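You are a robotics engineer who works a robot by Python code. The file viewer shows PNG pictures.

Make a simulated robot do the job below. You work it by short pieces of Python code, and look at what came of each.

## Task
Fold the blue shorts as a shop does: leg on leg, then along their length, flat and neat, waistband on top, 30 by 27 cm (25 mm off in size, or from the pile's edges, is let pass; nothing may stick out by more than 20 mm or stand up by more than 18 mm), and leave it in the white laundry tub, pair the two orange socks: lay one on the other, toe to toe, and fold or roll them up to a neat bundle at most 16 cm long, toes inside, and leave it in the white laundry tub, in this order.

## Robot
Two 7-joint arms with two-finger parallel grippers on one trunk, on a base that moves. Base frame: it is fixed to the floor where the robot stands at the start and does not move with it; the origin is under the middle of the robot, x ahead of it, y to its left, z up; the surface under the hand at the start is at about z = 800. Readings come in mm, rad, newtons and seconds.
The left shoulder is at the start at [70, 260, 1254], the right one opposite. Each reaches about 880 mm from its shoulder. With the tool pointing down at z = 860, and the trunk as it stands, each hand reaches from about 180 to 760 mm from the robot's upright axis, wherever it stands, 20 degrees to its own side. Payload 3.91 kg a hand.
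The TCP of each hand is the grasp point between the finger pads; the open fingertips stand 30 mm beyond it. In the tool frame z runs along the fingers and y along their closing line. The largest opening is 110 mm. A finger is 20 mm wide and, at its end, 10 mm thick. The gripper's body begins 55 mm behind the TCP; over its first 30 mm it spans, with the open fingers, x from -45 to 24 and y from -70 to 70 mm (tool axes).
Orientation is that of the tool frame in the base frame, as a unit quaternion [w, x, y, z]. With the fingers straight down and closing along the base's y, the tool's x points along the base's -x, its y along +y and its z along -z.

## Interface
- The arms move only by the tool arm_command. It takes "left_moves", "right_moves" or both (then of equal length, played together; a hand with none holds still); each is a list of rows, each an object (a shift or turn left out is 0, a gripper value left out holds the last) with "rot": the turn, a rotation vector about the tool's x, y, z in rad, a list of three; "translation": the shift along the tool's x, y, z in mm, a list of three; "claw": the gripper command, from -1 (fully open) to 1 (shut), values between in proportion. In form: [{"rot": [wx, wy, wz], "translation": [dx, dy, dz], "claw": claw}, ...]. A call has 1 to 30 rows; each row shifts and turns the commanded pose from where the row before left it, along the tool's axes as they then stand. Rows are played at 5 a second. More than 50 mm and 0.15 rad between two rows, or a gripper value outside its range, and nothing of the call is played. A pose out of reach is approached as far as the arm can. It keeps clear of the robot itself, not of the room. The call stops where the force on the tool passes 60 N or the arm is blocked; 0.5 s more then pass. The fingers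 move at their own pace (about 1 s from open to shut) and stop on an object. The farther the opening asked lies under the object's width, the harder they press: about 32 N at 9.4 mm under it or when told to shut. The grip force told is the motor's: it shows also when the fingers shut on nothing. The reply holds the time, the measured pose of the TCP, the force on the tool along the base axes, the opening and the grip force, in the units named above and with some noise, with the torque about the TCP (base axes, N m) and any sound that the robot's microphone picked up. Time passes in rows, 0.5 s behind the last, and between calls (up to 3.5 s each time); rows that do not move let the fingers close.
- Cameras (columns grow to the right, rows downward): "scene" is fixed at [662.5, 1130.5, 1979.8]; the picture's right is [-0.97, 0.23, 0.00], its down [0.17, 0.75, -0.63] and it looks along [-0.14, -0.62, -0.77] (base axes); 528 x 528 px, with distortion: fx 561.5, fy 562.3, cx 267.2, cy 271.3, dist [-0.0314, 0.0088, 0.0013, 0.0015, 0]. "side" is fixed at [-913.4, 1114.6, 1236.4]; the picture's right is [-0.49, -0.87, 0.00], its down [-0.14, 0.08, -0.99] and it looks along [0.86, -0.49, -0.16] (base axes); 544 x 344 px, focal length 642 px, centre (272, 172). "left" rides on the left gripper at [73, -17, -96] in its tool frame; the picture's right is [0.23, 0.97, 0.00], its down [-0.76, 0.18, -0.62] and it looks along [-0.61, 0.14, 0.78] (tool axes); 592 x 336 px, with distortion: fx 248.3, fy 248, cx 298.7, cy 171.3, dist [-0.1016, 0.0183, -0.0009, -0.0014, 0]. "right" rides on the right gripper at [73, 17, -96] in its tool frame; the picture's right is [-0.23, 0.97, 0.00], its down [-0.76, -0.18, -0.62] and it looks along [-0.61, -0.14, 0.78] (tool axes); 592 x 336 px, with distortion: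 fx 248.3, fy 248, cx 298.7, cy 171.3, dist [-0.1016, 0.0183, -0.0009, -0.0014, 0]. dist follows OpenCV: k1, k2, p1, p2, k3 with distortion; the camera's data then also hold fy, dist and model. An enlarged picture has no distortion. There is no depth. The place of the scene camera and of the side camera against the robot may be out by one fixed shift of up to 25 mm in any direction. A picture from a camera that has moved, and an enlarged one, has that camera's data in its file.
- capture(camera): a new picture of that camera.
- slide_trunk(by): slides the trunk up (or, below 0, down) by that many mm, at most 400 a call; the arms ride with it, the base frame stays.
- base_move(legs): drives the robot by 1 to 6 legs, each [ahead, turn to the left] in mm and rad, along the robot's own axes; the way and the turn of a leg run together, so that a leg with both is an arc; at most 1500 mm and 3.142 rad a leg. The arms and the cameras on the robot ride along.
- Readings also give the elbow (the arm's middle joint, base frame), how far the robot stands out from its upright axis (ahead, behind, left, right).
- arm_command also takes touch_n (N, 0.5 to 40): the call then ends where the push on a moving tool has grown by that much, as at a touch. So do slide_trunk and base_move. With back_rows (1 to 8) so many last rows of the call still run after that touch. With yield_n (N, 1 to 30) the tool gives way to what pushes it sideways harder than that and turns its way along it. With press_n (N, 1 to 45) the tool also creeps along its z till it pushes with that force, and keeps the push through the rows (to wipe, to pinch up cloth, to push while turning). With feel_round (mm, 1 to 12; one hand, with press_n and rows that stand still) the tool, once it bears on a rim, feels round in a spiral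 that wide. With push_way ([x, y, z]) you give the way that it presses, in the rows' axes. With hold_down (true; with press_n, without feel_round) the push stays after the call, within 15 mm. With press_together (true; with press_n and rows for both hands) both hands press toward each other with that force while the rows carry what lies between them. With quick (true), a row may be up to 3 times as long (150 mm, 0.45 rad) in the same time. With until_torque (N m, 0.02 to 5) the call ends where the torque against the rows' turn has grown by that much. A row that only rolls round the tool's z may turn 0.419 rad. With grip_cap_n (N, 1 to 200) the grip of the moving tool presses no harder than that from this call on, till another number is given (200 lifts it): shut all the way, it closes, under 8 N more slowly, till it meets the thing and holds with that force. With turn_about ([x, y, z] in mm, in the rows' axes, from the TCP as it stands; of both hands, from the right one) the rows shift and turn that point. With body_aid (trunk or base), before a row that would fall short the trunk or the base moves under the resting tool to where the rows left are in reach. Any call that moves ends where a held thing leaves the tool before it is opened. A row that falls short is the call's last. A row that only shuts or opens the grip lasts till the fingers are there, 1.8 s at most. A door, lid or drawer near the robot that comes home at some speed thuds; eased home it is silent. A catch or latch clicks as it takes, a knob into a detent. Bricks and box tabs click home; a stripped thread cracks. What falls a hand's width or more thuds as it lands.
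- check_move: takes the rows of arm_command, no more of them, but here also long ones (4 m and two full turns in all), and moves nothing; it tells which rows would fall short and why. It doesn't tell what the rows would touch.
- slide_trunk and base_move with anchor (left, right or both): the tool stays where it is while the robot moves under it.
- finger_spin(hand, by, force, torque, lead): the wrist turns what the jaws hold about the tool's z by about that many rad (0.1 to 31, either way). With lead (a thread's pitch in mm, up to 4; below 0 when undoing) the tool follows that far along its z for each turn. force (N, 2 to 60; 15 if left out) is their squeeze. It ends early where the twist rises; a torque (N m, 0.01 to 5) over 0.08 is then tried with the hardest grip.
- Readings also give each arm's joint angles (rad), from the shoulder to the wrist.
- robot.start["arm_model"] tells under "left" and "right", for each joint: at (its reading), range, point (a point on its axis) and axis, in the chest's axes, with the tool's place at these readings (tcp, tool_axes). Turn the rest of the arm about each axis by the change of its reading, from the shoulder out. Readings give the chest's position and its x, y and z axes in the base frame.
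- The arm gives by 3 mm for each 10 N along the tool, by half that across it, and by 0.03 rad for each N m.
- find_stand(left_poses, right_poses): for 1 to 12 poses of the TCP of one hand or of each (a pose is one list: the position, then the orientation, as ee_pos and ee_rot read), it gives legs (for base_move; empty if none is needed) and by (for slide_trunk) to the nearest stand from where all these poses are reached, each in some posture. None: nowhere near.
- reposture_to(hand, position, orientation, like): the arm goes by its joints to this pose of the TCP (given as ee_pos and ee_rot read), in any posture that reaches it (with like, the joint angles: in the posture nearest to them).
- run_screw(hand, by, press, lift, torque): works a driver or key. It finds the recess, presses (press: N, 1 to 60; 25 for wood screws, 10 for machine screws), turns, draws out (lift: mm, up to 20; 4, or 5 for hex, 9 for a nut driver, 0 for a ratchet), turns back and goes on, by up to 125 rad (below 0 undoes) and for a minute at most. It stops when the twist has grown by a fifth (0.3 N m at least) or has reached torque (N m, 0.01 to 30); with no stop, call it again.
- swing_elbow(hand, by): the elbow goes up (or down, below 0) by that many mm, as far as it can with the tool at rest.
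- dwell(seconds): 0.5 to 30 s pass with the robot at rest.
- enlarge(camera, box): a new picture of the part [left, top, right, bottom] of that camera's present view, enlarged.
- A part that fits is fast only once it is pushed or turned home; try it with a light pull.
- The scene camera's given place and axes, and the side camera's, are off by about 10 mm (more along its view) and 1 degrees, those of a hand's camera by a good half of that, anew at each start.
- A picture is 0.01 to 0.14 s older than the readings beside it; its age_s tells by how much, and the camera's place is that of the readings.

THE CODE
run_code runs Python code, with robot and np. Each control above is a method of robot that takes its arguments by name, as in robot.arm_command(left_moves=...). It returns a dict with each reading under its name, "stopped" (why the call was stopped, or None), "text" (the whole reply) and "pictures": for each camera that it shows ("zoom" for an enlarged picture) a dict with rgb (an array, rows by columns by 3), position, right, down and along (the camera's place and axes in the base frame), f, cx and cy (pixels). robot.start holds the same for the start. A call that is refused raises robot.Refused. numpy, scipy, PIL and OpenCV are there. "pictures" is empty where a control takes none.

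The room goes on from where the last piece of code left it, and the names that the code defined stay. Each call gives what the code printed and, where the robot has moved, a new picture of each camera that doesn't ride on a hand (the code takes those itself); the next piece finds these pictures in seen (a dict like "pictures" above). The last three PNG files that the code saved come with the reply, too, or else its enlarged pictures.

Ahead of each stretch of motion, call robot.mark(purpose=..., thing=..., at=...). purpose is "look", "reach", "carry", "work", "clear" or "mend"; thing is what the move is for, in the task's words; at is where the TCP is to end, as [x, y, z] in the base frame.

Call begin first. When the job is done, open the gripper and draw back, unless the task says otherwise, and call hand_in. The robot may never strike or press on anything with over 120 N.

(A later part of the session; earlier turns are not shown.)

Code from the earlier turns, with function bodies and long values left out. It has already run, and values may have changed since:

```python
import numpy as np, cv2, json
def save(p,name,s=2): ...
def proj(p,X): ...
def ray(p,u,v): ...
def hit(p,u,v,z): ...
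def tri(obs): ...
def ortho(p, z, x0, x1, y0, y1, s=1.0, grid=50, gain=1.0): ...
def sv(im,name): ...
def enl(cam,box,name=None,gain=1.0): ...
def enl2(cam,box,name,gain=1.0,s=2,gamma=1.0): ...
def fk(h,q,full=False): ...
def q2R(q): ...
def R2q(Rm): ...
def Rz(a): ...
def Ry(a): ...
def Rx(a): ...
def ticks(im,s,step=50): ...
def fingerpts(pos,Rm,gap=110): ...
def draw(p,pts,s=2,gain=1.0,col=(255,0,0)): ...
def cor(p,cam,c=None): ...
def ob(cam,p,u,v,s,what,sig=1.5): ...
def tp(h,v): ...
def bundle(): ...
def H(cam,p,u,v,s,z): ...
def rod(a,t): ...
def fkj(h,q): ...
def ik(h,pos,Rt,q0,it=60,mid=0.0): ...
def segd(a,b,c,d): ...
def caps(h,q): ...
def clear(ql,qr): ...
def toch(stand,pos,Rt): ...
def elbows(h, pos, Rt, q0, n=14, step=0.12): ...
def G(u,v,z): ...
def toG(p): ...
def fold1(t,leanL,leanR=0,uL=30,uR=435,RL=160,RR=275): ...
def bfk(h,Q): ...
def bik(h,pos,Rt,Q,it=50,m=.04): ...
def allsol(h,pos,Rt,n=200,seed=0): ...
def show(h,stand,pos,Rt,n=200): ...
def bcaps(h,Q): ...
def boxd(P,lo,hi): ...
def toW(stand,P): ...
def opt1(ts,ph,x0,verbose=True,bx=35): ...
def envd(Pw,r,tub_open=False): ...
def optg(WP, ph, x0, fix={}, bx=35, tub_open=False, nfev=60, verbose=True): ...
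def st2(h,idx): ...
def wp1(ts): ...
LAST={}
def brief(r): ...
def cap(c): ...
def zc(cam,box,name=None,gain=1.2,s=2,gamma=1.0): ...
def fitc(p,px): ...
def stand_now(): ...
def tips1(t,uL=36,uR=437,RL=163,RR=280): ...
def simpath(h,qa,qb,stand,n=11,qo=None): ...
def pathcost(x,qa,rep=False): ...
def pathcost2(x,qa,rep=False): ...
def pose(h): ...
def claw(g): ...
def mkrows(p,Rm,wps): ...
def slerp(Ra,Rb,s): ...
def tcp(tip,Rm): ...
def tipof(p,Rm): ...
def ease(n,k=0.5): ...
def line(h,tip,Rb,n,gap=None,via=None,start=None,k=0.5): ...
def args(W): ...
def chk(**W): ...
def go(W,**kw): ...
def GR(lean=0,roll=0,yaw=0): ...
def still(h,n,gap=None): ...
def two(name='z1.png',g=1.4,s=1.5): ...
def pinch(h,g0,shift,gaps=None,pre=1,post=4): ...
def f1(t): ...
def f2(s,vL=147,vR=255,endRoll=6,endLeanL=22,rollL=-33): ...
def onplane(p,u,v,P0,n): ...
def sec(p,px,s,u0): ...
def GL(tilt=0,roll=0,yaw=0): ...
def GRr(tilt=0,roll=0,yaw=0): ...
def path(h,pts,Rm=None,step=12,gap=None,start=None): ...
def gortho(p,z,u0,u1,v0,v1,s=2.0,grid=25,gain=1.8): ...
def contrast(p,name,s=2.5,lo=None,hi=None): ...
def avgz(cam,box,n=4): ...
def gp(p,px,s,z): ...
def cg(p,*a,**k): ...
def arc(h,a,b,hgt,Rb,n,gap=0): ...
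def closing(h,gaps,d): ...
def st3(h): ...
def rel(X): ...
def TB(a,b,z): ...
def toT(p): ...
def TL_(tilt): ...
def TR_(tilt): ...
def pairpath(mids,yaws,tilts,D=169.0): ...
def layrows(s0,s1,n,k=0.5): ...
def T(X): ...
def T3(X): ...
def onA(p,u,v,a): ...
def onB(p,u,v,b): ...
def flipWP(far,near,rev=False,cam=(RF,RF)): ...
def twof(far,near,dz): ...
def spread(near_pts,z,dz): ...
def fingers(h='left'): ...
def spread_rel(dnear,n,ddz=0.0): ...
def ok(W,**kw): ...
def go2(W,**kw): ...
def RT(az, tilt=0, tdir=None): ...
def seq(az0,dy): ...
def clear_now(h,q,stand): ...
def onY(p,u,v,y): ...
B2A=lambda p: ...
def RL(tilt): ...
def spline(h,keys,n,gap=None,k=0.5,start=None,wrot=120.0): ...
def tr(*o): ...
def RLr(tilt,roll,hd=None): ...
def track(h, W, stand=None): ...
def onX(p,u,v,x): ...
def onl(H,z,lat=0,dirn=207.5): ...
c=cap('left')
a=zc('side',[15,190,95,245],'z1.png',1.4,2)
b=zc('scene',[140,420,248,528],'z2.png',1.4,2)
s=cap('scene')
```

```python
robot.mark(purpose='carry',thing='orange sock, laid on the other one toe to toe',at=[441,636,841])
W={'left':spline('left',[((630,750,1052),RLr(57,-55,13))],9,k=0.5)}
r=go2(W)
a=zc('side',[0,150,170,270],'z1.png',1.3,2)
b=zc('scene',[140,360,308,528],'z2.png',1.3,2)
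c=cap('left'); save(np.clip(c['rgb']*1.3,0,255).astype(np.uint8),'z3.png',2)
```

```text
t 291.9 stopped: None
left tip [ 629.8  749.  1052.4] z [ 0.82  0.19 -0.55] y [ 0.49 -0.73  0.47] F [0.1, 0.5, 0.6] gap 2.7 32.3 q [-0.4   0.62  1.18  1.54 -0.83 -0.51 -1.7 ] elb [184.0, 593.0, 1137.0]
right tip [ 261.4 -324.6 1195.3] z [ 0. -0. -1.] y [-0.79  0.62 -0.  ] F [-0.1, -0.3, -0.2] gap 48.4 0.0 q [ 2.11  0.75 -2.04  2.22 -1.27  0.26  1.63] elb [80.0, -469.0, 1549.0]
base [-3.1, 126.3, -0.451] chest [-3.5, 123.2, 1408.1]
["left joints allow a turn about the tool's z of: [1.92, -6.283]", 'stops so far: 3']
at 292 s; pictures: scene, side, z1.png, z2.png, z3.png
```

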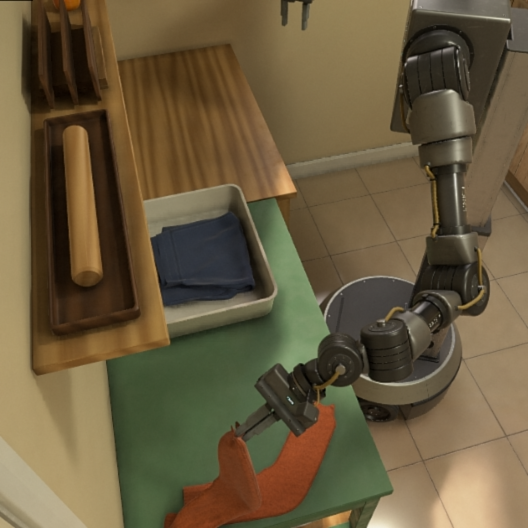

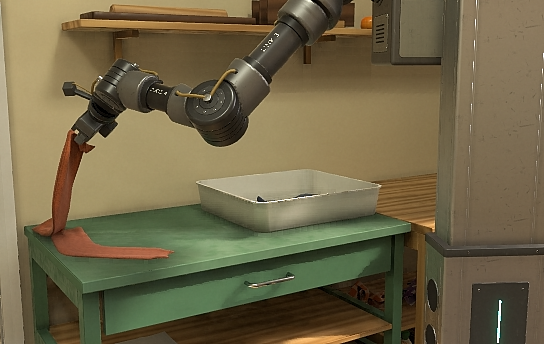

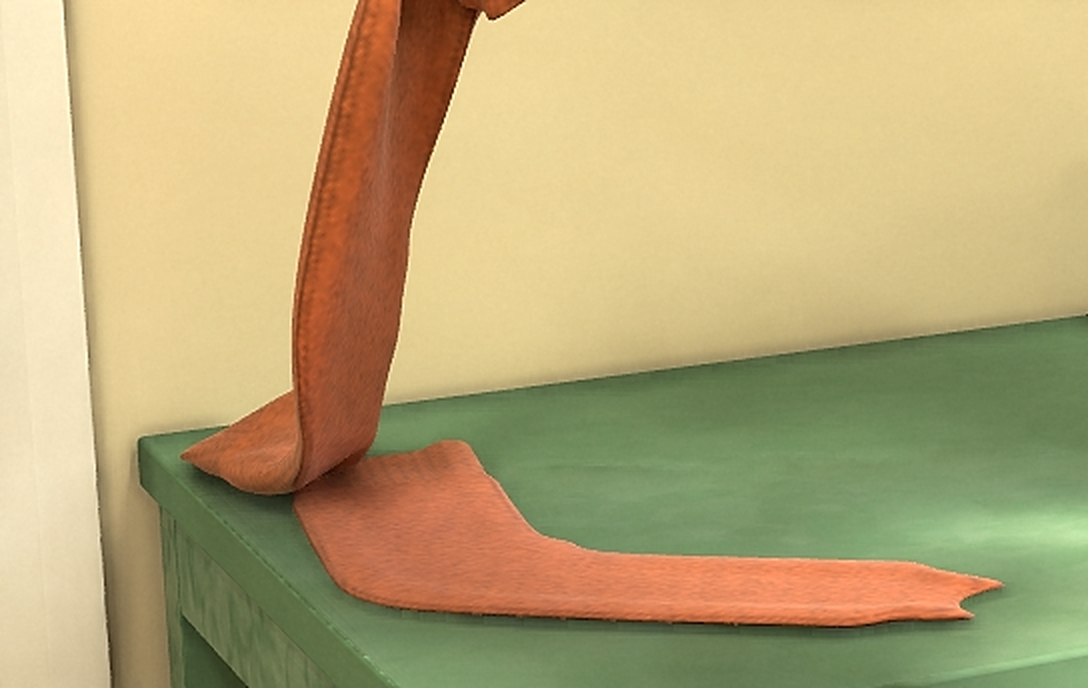

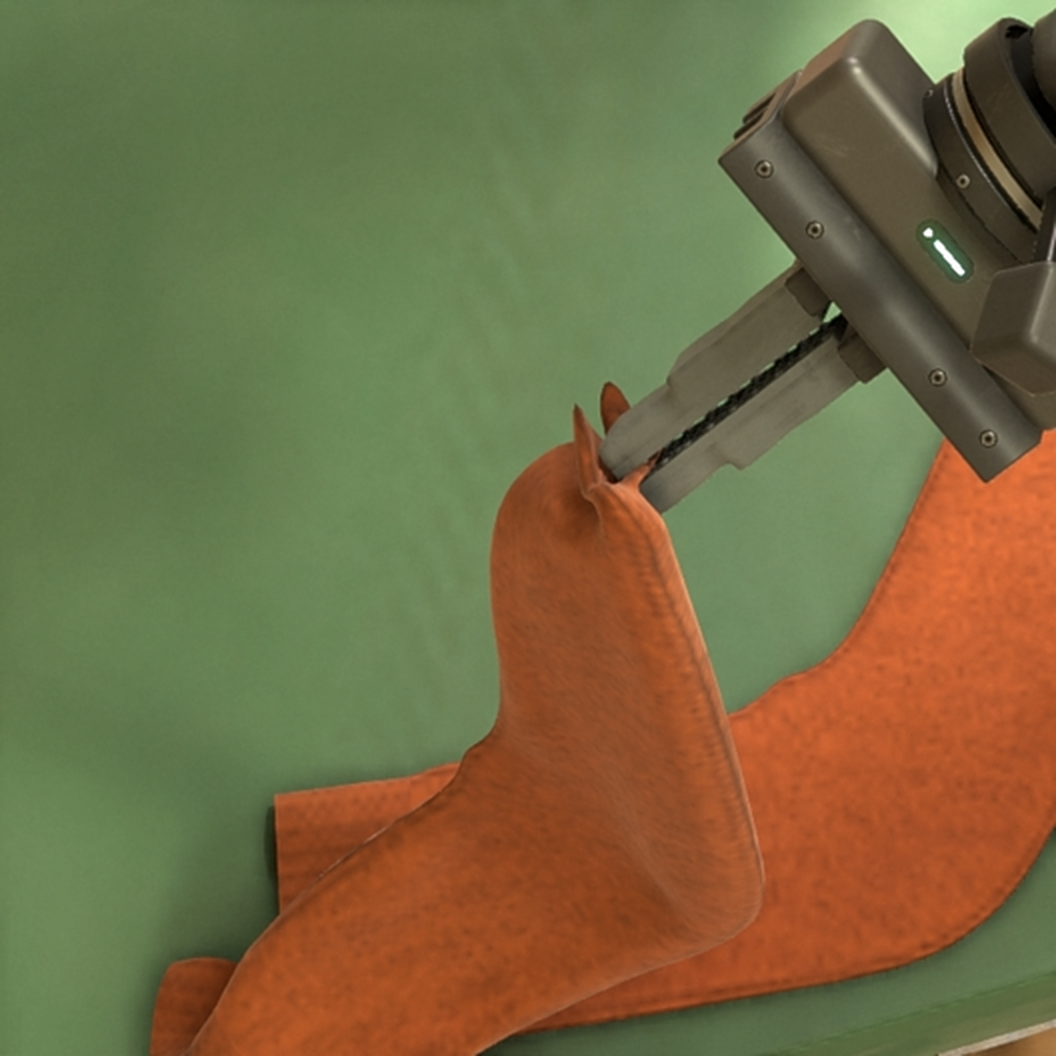

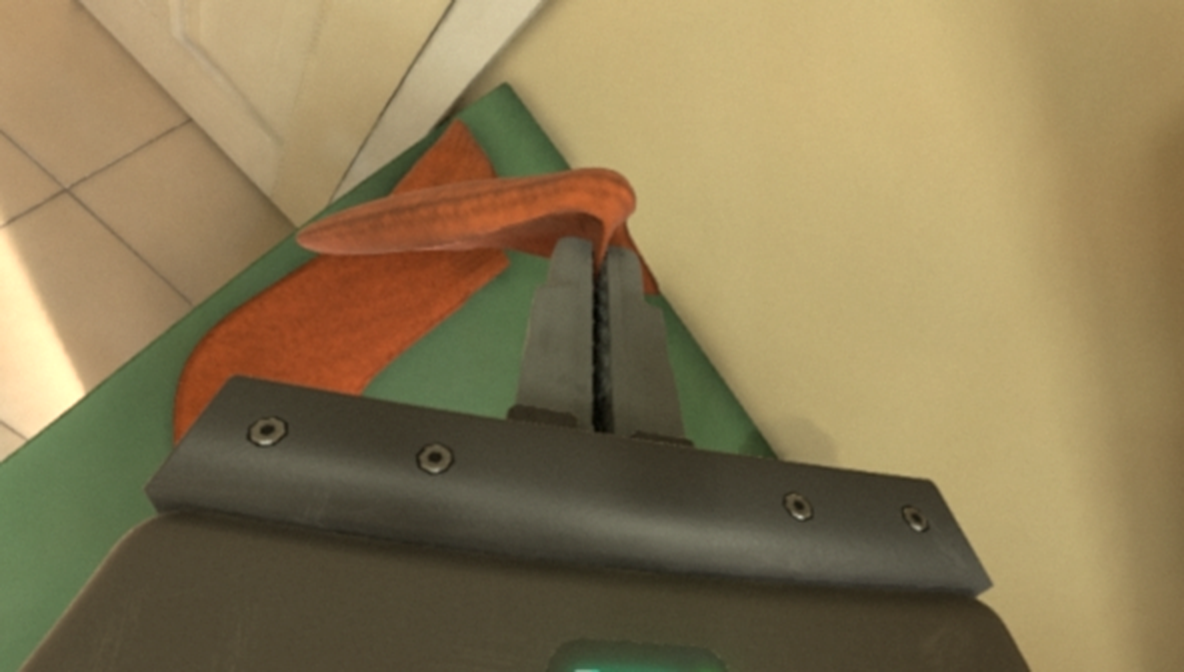

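```python
print('side tip', hit(a,181/2,458/2,805), 'hand tip',hit(c,460/2,122/2,805), tr((a,181,458),(c,460,122)))
print('scene cuff corner',hit(b,168/2,963/2,804),hit(b,235/2,962/2,804),hit(b,152/2,1050/2,804))
print('A cuff inner',hit(b,275/2,795/2,806), hit(c,510/2,265/2,806))
print('hand fold',hit(c,495/2,175/2,812),hit(c,395/2,190/2,808))
d=zc('left',[170,40,290,150],'z1.png',1.8,2)
e=zc('side',[15,190,95,245],'z2.png',1.4,2)
f=zc('scene',[150,460,238,528],'z3.png',1.6,2)
```

```text
side tip [798.6767307  840.55100529 805.        ] hand tip [803.68571448 841.75590756 805.        ] (array([804., 841., 804.]), [1.1, 1.1])
scene cuff corner [795.17936211 768.52750203 804.        ] [774.23673048 772.97266633 804.        ] [802.89553632 793.53491653 804.        ]
A cuff inner [754.99402726 724.3348934  806.        ] [756.06694939 726.48452555 806.        ]
hand fold [794.9389864  791.26938951 812.        ] [716.38999384 825.25580065 808.        ]
at 292 s; pictures: z1.png, z2.png, z3.png
```

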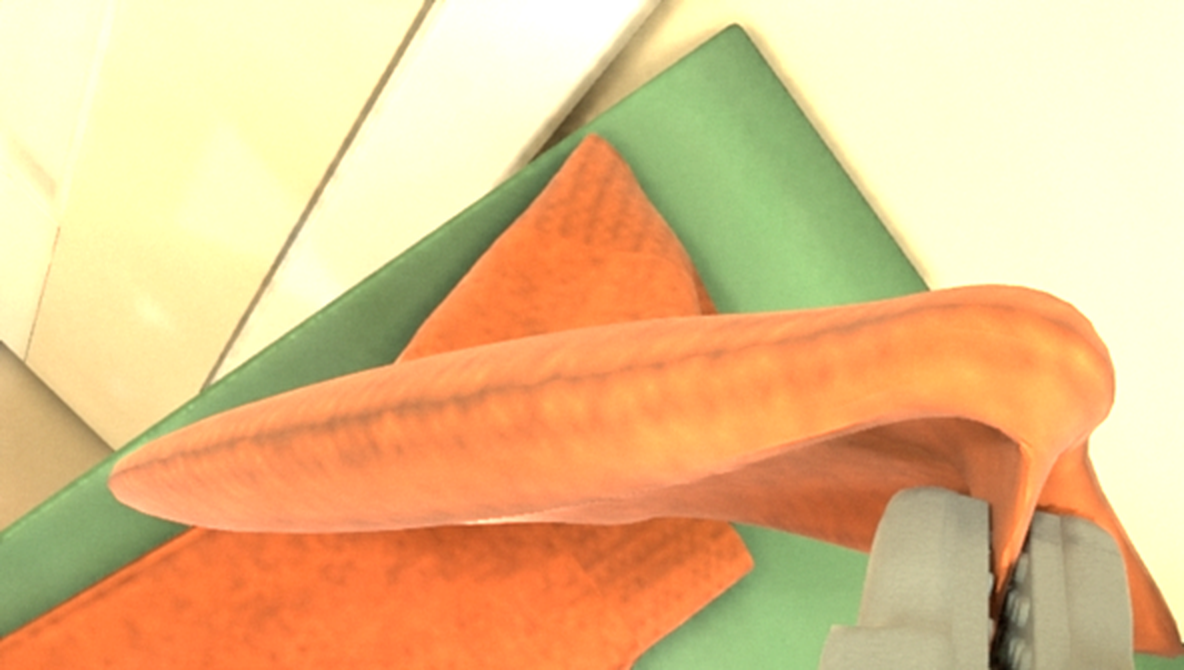

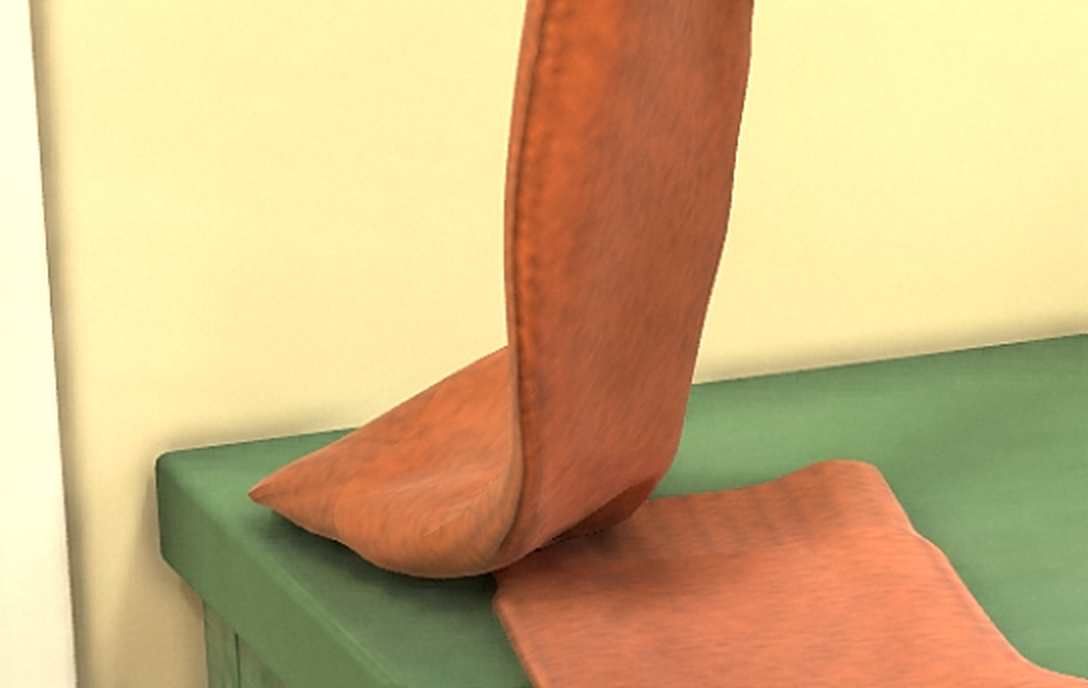

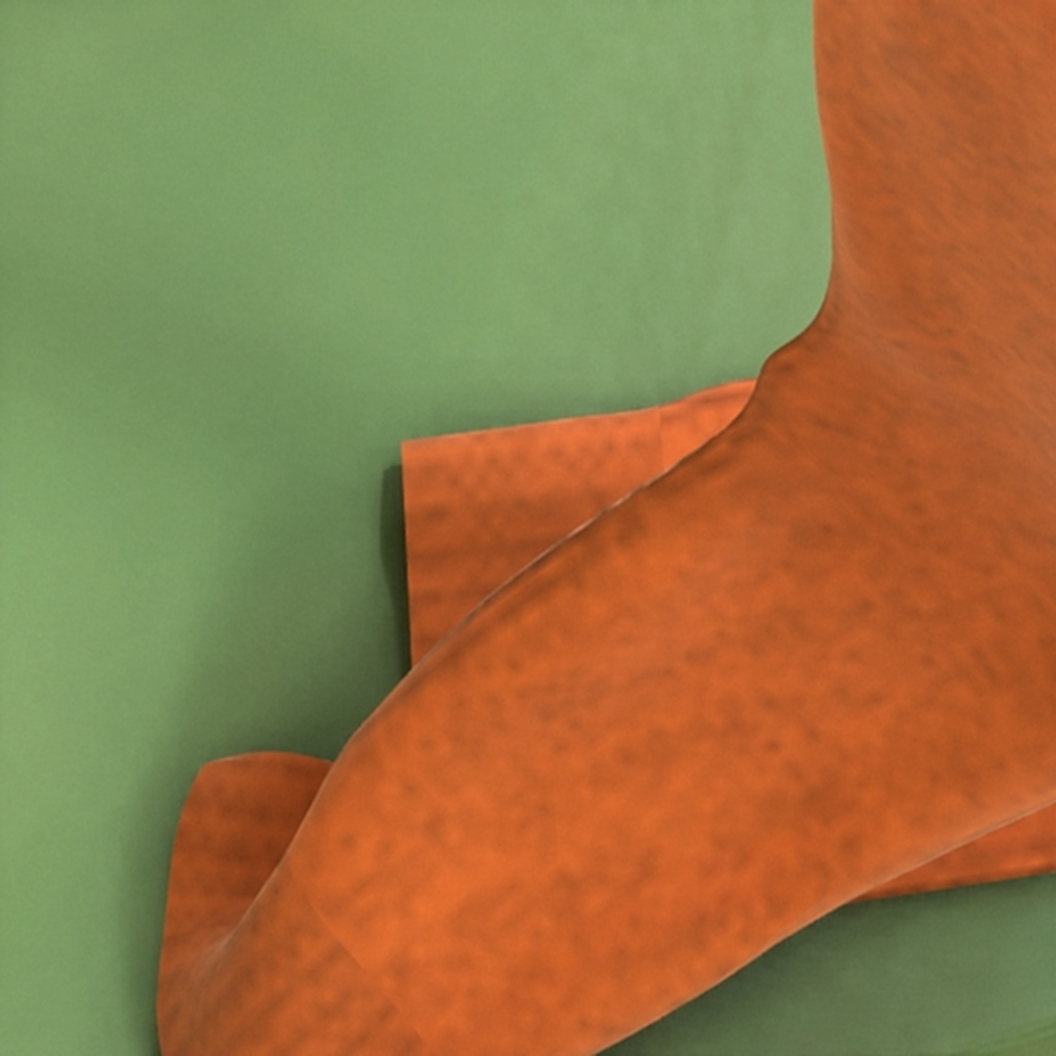

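```python
W={'left':spline('left',[((598,684,1040),RLr(50,-28,25))],8,k=0.5)}
r=go2(W)
a=zc('side',[0,150,170,270],'z1.png',1.3,2)
b=zc('scene',[140,360,308,528],'z2.png',1.3,2)
c=cap('left'); save(np.clip(c['rgb']*1.3,0,255).astype(np.uint8),'z3.png',2)
```

```text
t 294.5 stopped: None
left tip [ 597.4  682.8 1040.5] z [ 0.69  0.33 -0.64] y [ 0.71 -0.19  0.68] F [-0.5, 0.3, 0.4] gap 2.7 31.8 q [-0.24  0.44  1.18  1.86 -0.97 -0.98 -1.06] elb [191.0, 524.0, 1084.0]
right tip [ 261.3 -324.7 1195.3] z [ 0. -0. -1.] y [-0.79  0.62 -0.  ] F [-0.4, -0.6, -0.3] gap 48.4 0.1 q [ 2.11  0.75 -2.04  2.22 -1.27  0.26  1.63] elb [80.0, -469.0, 1549.0]
base [-3.1, 126.3, -0.449] chest [-3.6, 123.1, 1408.2]
["left joints allow a turn about the tool's z of: [2.618, -6.283]", 'stops so far: 3']
at 295 s; pictures: scene, side, z1.png, z2.png, z3.png
```

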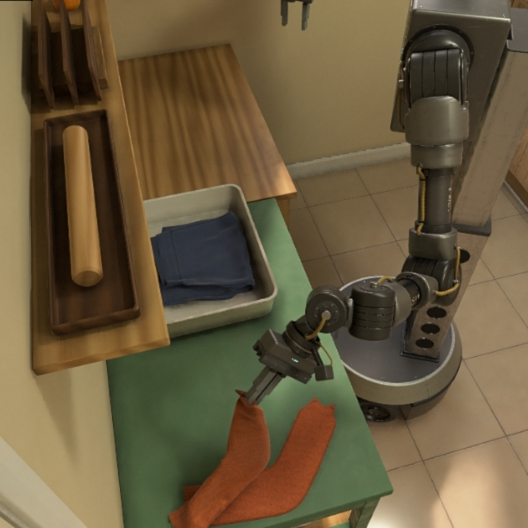

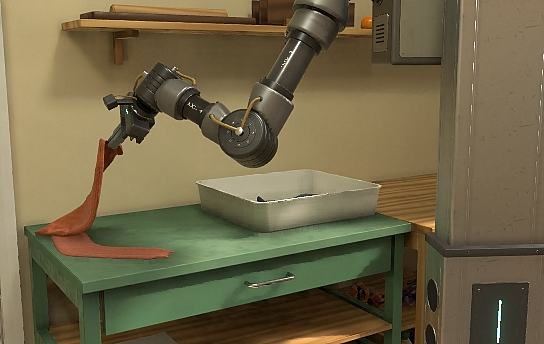

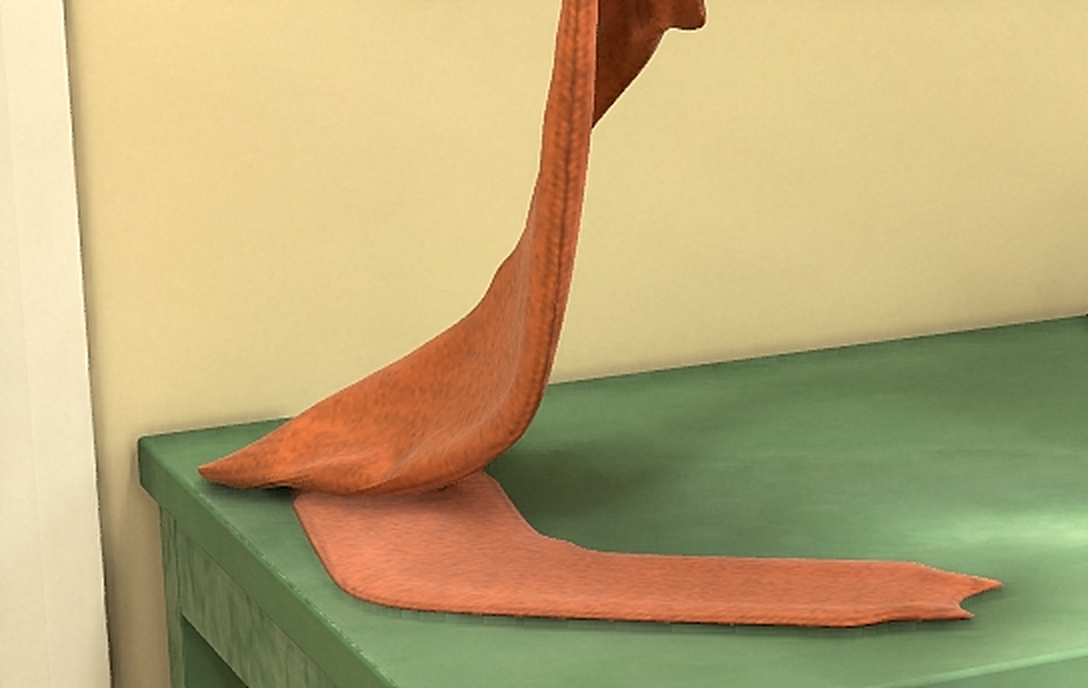

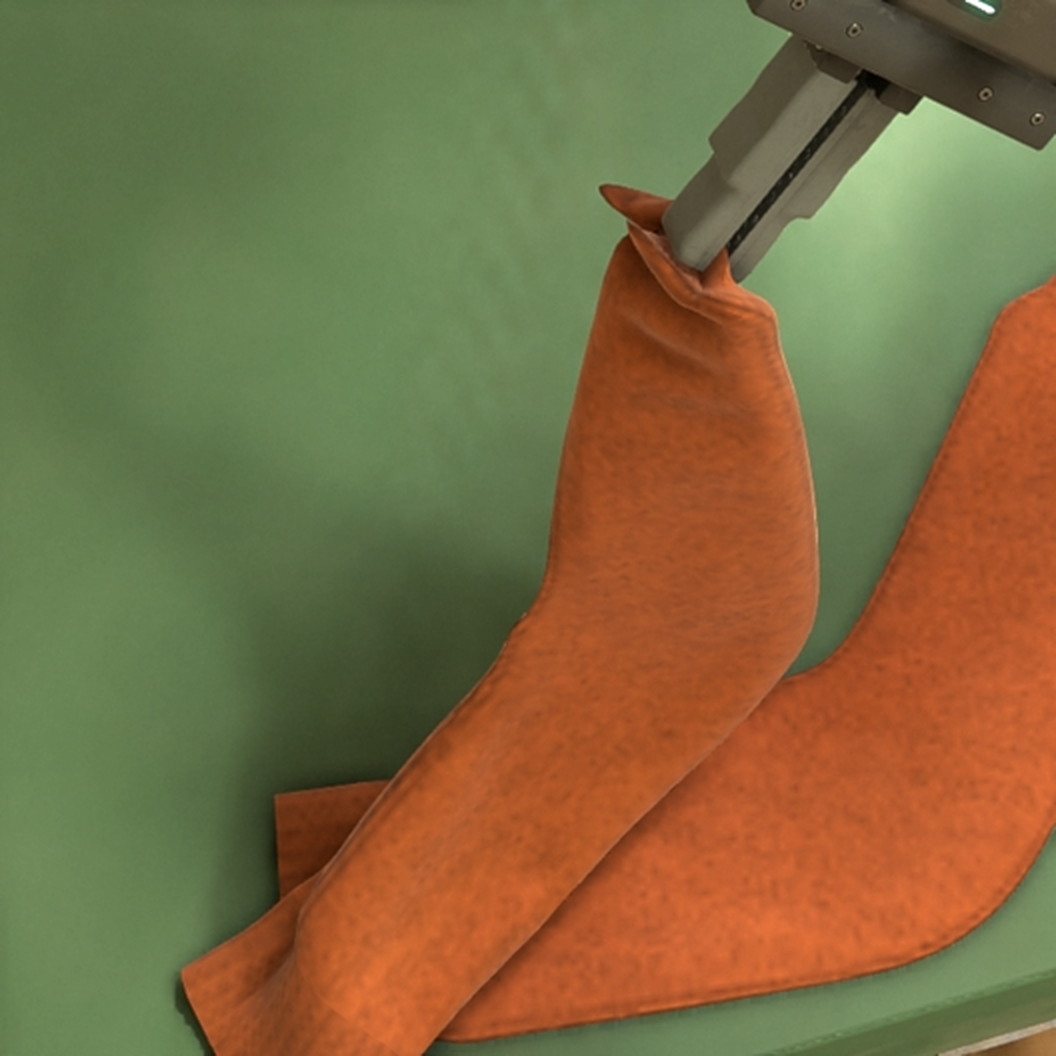

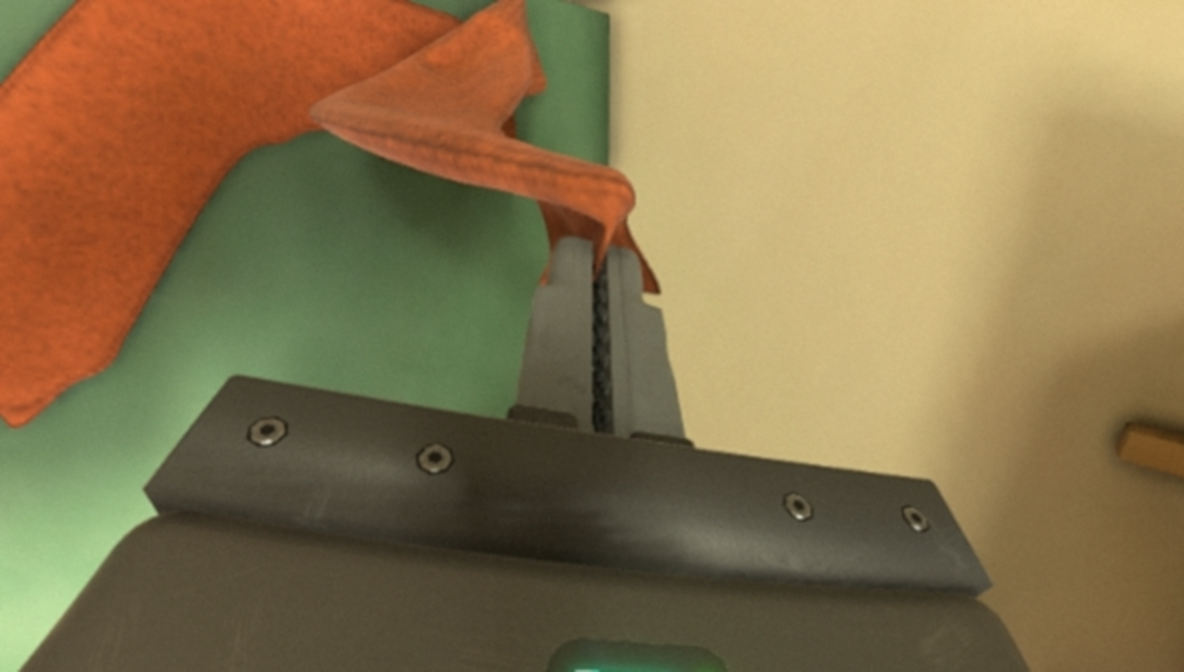

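```python
print('outer corner',hit(a,199/2,471/2,804), hit(c,523/2,-8/2,804), tr((a,199,471),(c,523,-8)))
print('inner corner',hit(b,182/2,972/2,803),hit(c,545/2,90/2,803),tr((b,182,972),(c,545,90)))
print('heel',tr((b,812,630),(c,312,113)), 'inner bend',tr((b,540,595),(a,525,235)))
print('A: cuff in',hit(b,275/2,795/2,806),'A toe', hit(a,1003/2,584/2,803),hit(a,972/2,616/2,803))
p0=np.array([597.4,682.8,1040.5])
for q in ([790,772,803],[775,840,804]): print(np.linalg.norm(p0-q))
```

```text
outer corner [774.7641334  837.00916616 804.        ] [770.22242966 843.74359663 804.        ] (array([766., 840., 808.]), [2.1, 2.1])
inner corner [791.22444507 771.94585964 803.        ] [794.59078301 774.40778092 803.        ] (array([791., 773., 807.]), [0.2, 0.2])
heel (array([577., 736., 879.]), [1.0, 1.0]) inner bend (array([658., 719., 919.]), [2.6, 2.6])
A: cuff in [754.99402726 724.3348934  806.        ] A toe [434.31583435 589.11785873 803.        ] [399.74427797 615.46626082 803.        ]
318.52417490670945
334.94156206717616
at 295 s; pictures: none, as the robot has not moved
```

```python
W={'left':spline('left',[((574,670,1034),RLr(47,-20,28)),((524,676,955),RLr(38,-4,31.5))],12,k=0.5)}
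r=go2(W)
a=zc('side',[0,150,170,270],'z1.png',1.3,2)
b=zc('scene',[160,350,338,528],'z2.png',1.3,2)
c=cap('left'); save(np.clip(c['rgb']*1.3,0,255).astype(np.uint8),'z3.png',2)
```

```text
t 297.4 stopped: None
left tip [523.5 674.6 955.7] z [ 0.52  0.32 -0.79] y [0.71 0.35 0.61] F [-0.1, 0.4, 0.5] gap 2.7 31.9 q [-0.26  0.3   1.24  1.83 -1.05 -1.1  -0.61] elb [161.0, 489.0, 1065.0]
right tip [ 261.4 -324.7 1195.3] z [ 0. -0. -1.] y [-0.79  0.62 -0.  ] F [0.1, -0.3, -0.1] gap 48.4 0.0 q [ 2.11  0.75 -2.04  2.22 -1.27  0.26  1.63] elb [80.0, -469.0, 1549.0]
base [-3.1, 126.3, -0.451] chest [-3.5, 123.1, 1408.7]
["left joints allow a turn about the tool's z of: [3.316, -6.283]", 'stops so far: 3']
at 298 s; pictures: scene, side, z1.png, z2.png, z3.png
```

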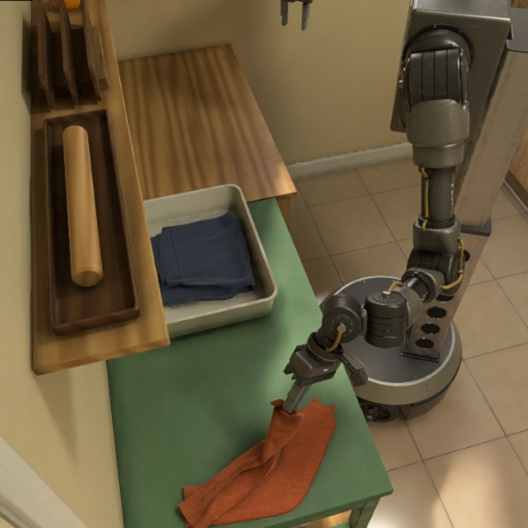

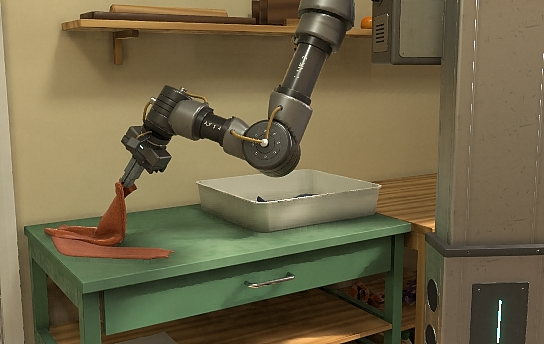

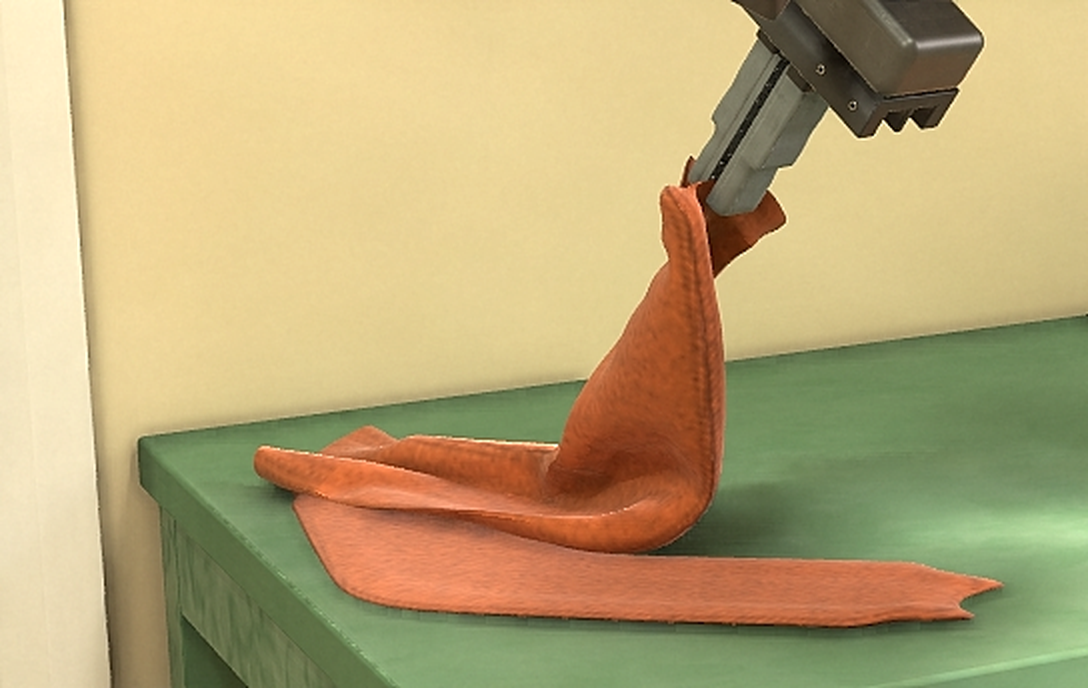

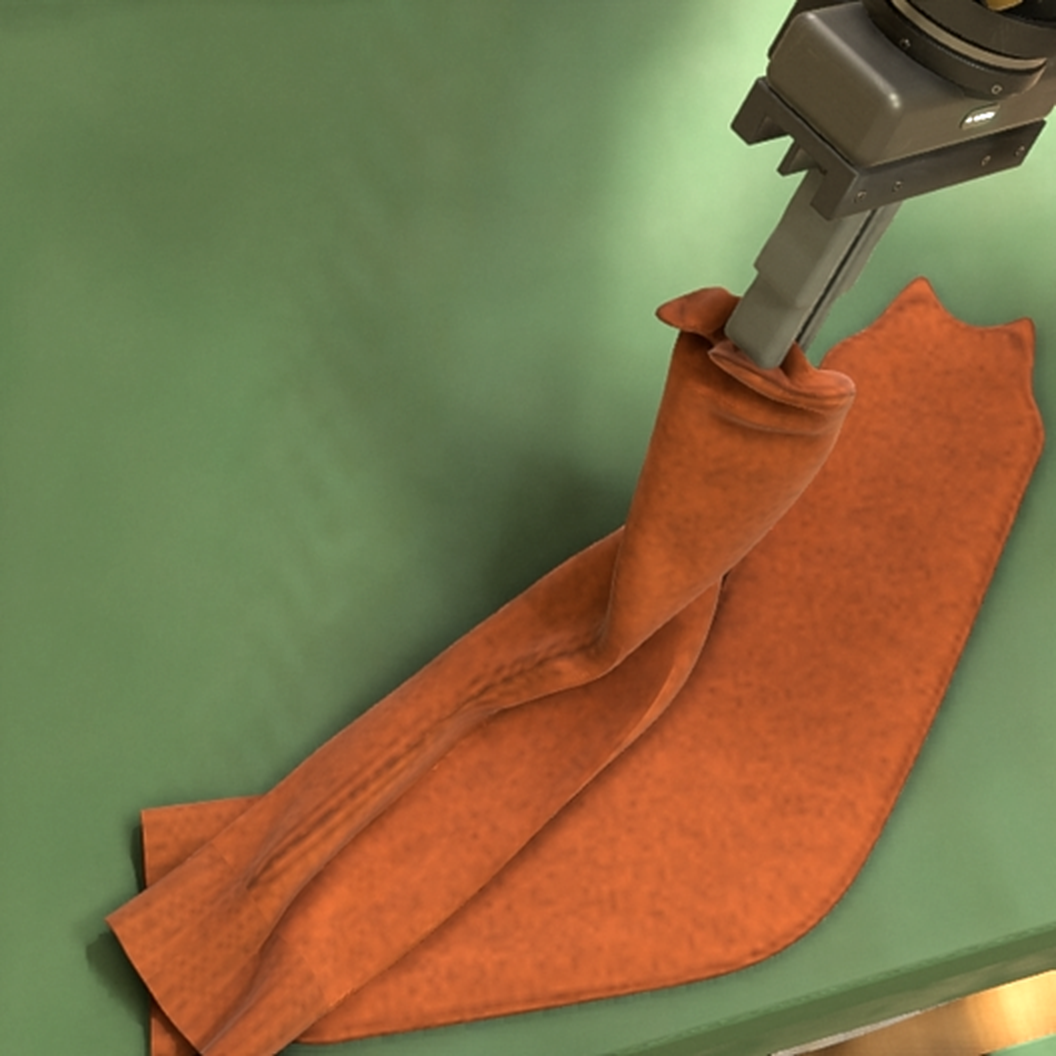

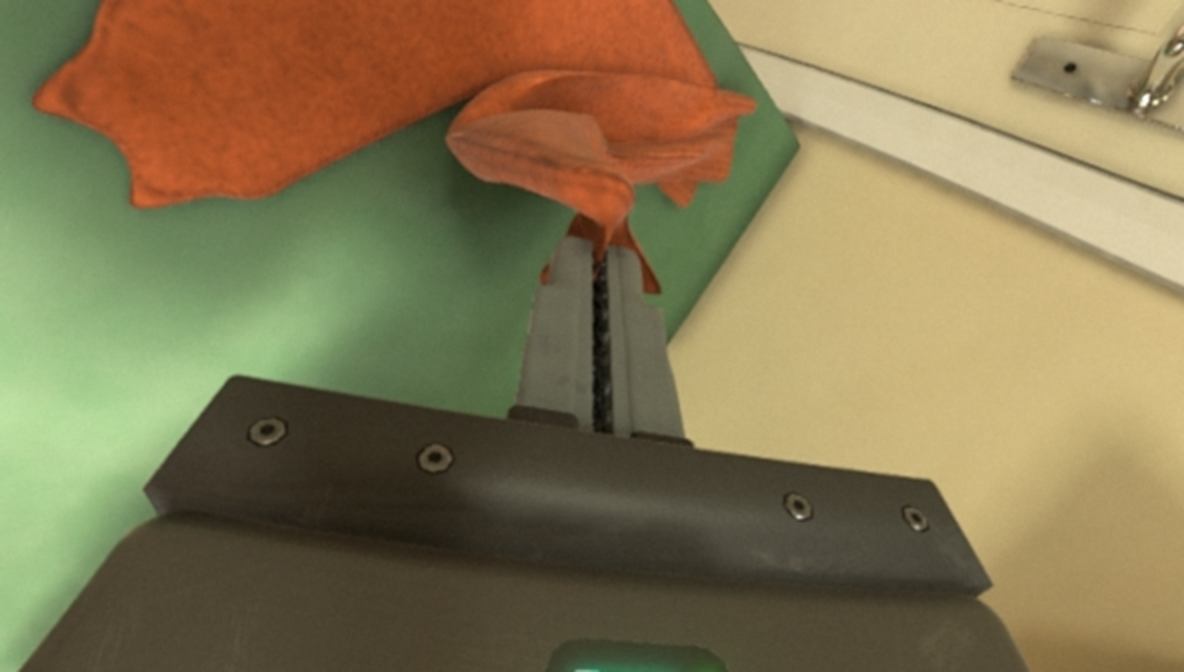

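```python
print('cuff inner',tr((b,108,920),(c,727,180)),'outer',tr((a,258,458),(c,755,103)), 'heel',tr((a,715,490),(c,447,138)))
```

```text
cuff inner (array([768., 765., 820.]), [1.6, 1.6]) outer (array([739., 819., 818.]), [2.5, 2.5]) heel (array([531., 678., 831.]), [1.6, 1.6])
at 298 s; pictures: none, as the robot has not moved
```

```python
for keys in ([((600,712,1050),RLr(50,-20,26)),((690,765,1128),RLr(62,-30,18)),((772,785,1172),RLr(72,-35,14))],
             [((600,712,1050),RLr(50,-10,28)),((690,765,1128),RLr(64,-10,22)),((772,785,1172),RLr(76,-10,18))]):
    W={'left':spline('left',keys,16,k=0.5)}
    print(ok(W))
    Q=track('left',W['left']); st=stand_now()
    for q in Q[-7::2]:
        d,C=clear_now('left',q,st); print(np.round(q,2),d)
```

```text
True
[-0.27  0.69  1.18  1.58 -0.84 -0.71 -1.17] [467. 476. 465. 456. 450. 446. 445. 453. 412. 371. 330. 289. 248. 175.
 154. 184. 104. 154. 157. 167.]
[-0.22  0.77  1.13  1.45 -0.75 -0.58 -1.31] [467. 469. 454. 441. 430. 422. 416. 424. 383. 342. 301. 261. 220. 145.
 120. 150.  70. 125. 125. 140.]
[-0.16  0.84  1.06  1.32 -0.66 -0.47 -1.42] [467. 461. 443. 425. 410. 398. 388. 396. 355. 314. 273. 233. 193. 117.
  92. 125.  44. 103. 107. 125.]
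[-0.1   0.89  0.99  1.21 -0.6  -0.38 -1.49] [467. 455. 434. 413. 395. 378. 364. 372. 332. 291. 251. 210. 171.  96.
  73. 110.  29.  91.  99. 101.]
True
[-0.17  0.62  1.19  1.61 -0.77 -0.79 -0.97] [467. 472. 460. 450. 444. 441. 442. 450. 410. 370. 330. 290. 250. 174.
 153. 181. 100. 175. 156. 166.]
[-0.12  0.68  1.15  1.49 -0.67 -0.67 -1.08] [467. 465. 449. 436. 426. 419. 415. 423. 383. 343. 304. 264. 224. 146.
 122. 149.  67. 149. 126. 139.]
[-0.05  0.74  1.09  1.36 -0.58 -0.54 -1.17] [467. 458. 438. 421. 407. 396. 388. 396. 356. 317. 277. 238. 198. 121.
  96. 125.  43. 129. 108. 125.]
[ 0.01  0.78  1.04  1.26 -0.52 -0.44 -1.23] [467. 452. 430. 409. 392. 377. 366. 374. 335. 295. 256. 217. 178. 102.
  79. 112.  29. 116. 101. 101.]
at 298 s; pictures: scene, side
```

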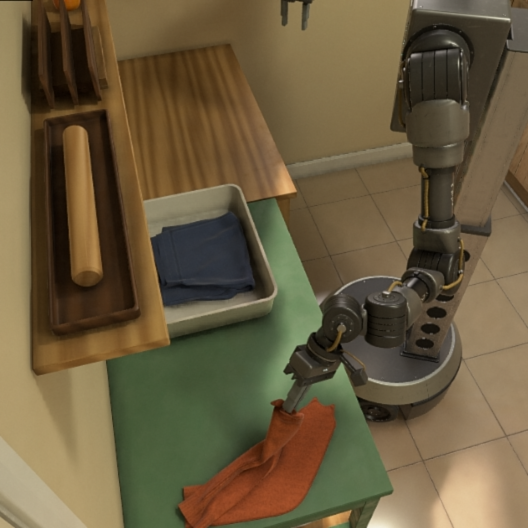

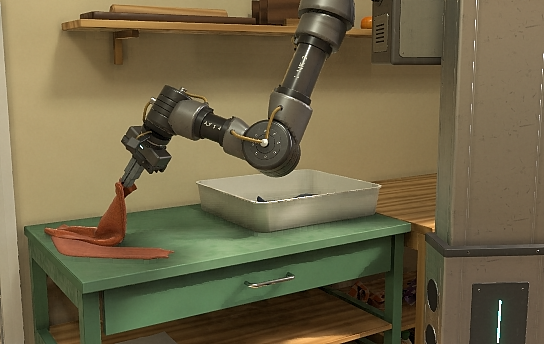

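```python
robot.mark(purpose='mend',thing='orange sock that went down crooked: peel it up to lay it again',at=[740,788,1180])
keys=[((600,712,1050),RLr(50,-20,26)),((690,770,1128),RLr(62,-30,18)),((766,795,1170),RLr(71,-35,13))]
W={'left':spline('left',keys,16,k=0.5)}
Q=track('left',W['left']); print(clear_now('left',Q[-1],stand_now())[0].min())
r=go2(W)
a=zc('side',[0,110,200,260],'z1.png',1.3,2)
b=zc('scene',[110,350,288,528],'z2.png',1.3,2)
c=cap('left'); save(np.clip(c['rgb']*1.3,0,255).astype(np.uint8),'z3.png',2)
```

```text
34.0
t 301.1 stopped: None
left tip [ 766.4  793.7 1171.1] z [ 0.92  0.21 -0.33] y [ 0.39 -0.5   0.77] F [-0.1, 0.0, 0.1] gap 2.3 32.0 q [-0.13  0.91  1.02  1.18 -0.65 -0.36 -1.48] elb [298.0, 616.0, 1197.0]
right tip [ 261.7 -324.5 1195.3] z [ 0. -0. -1.] y [-0.79  0.62 -0.  ] F [-0.3, -0.5, 0.0] gap 48.4 0.1 q [ 2.11  0.75 -2.04  2.22 -1.27  0.26  1.63] elb [80.0, -469.0, 1549.0]
base [-3.1, 126.3, -0.449] chest [-3.2, 123.4, 1409.0]
["left joints allow a turn about the tool's z of: [2.443, -6.283]", 'stops so far: 3']
at 304 s; pictures: scene, side, z1.png, z2.png, z3.png
```

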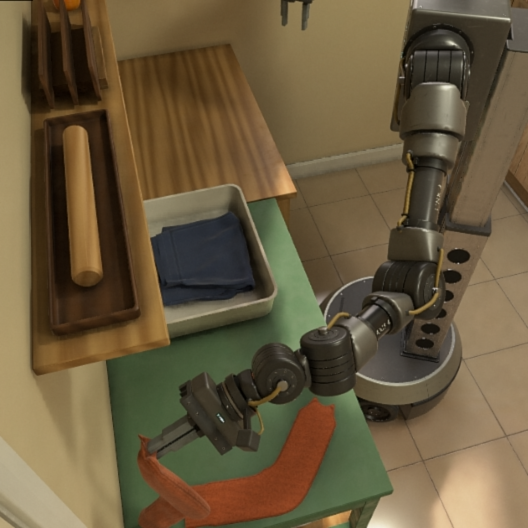

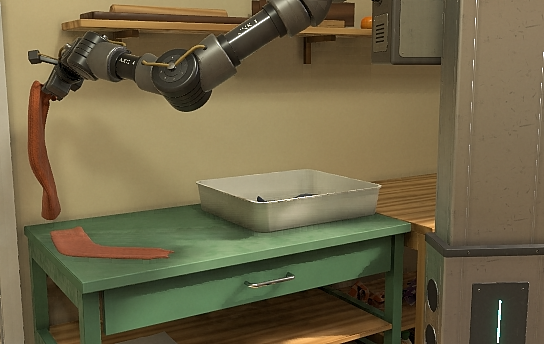

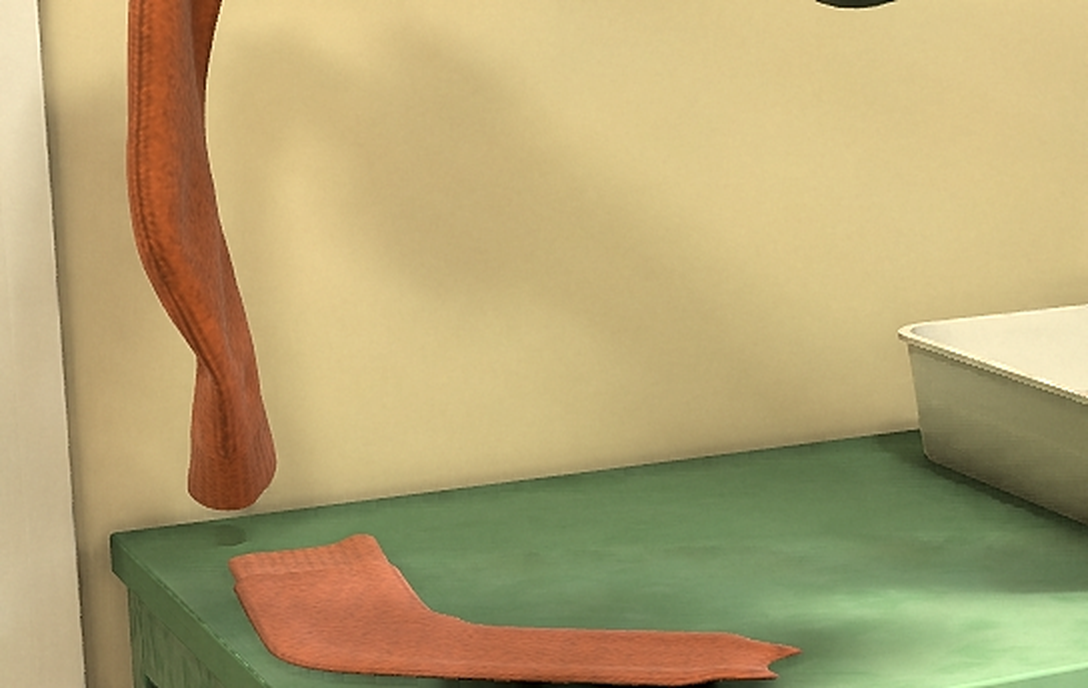

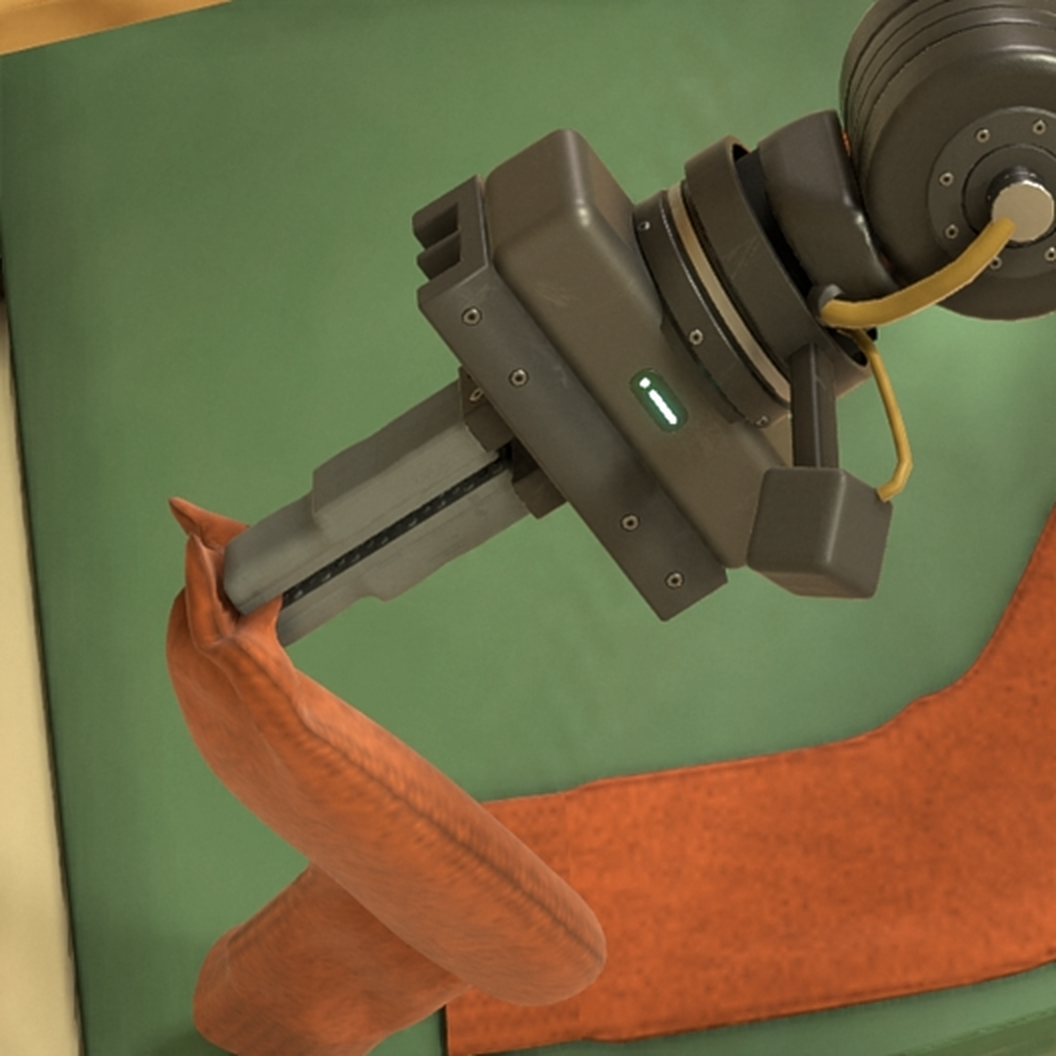

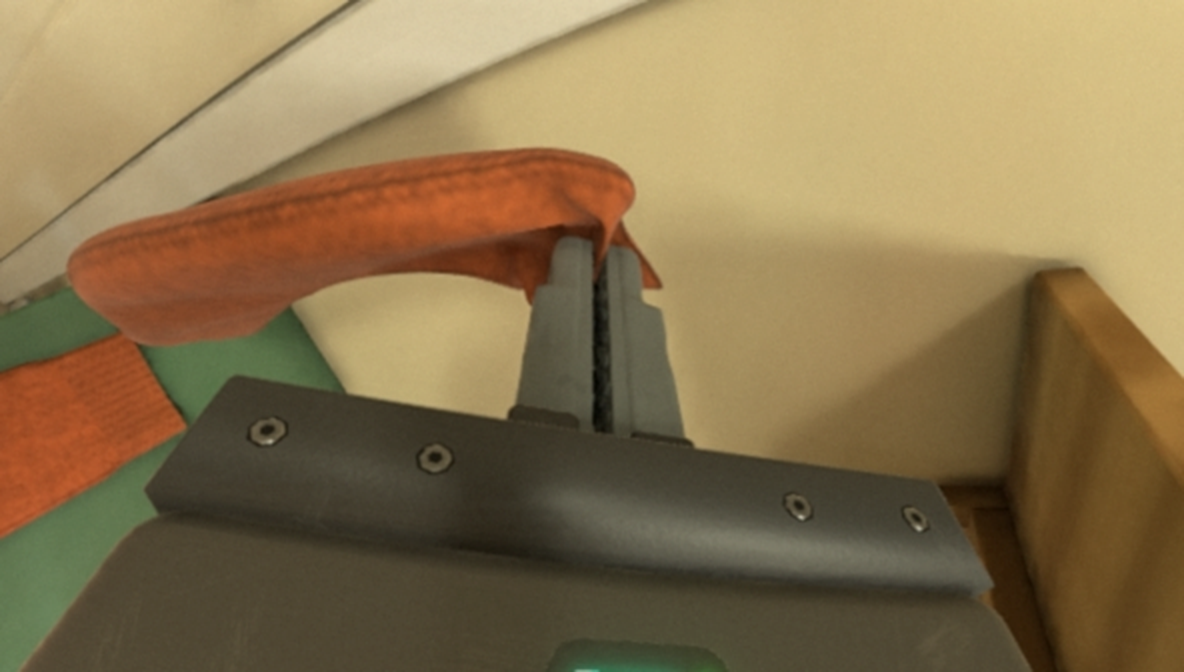

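```python
e=zc('side',[10,170,100,245],'z1.png',1.5,2)
f=zc('scene',[125,460,213,528],'z2.png',1.7,2)
print('heel',tr((a,132,200),(b,590,960),(c,75,265)))
print('shadow',hit(a,230/2,535/2,799.5))
print('A cuff',hit(a,230/2,557/2,806),hit(a,372/2,535/2,806),hit(c,122/2,335/2,806),hit(c,185/2,428/2,806))
```

```text
heel (array([ 702.,  849., 1017.]), [1.7, 0.3, 1.6])
shadow [831.7975882  788.05391133 799.5       ]
A cuff [754.47394053 802.7919754  806.        ] [764.69337198 722.16724333 806.        ] [760.61273633 805.47192277 806.        ] [757.5414187 727.5028449 806.       ]
at 304 s; pictures: z1.png, z2.png
```

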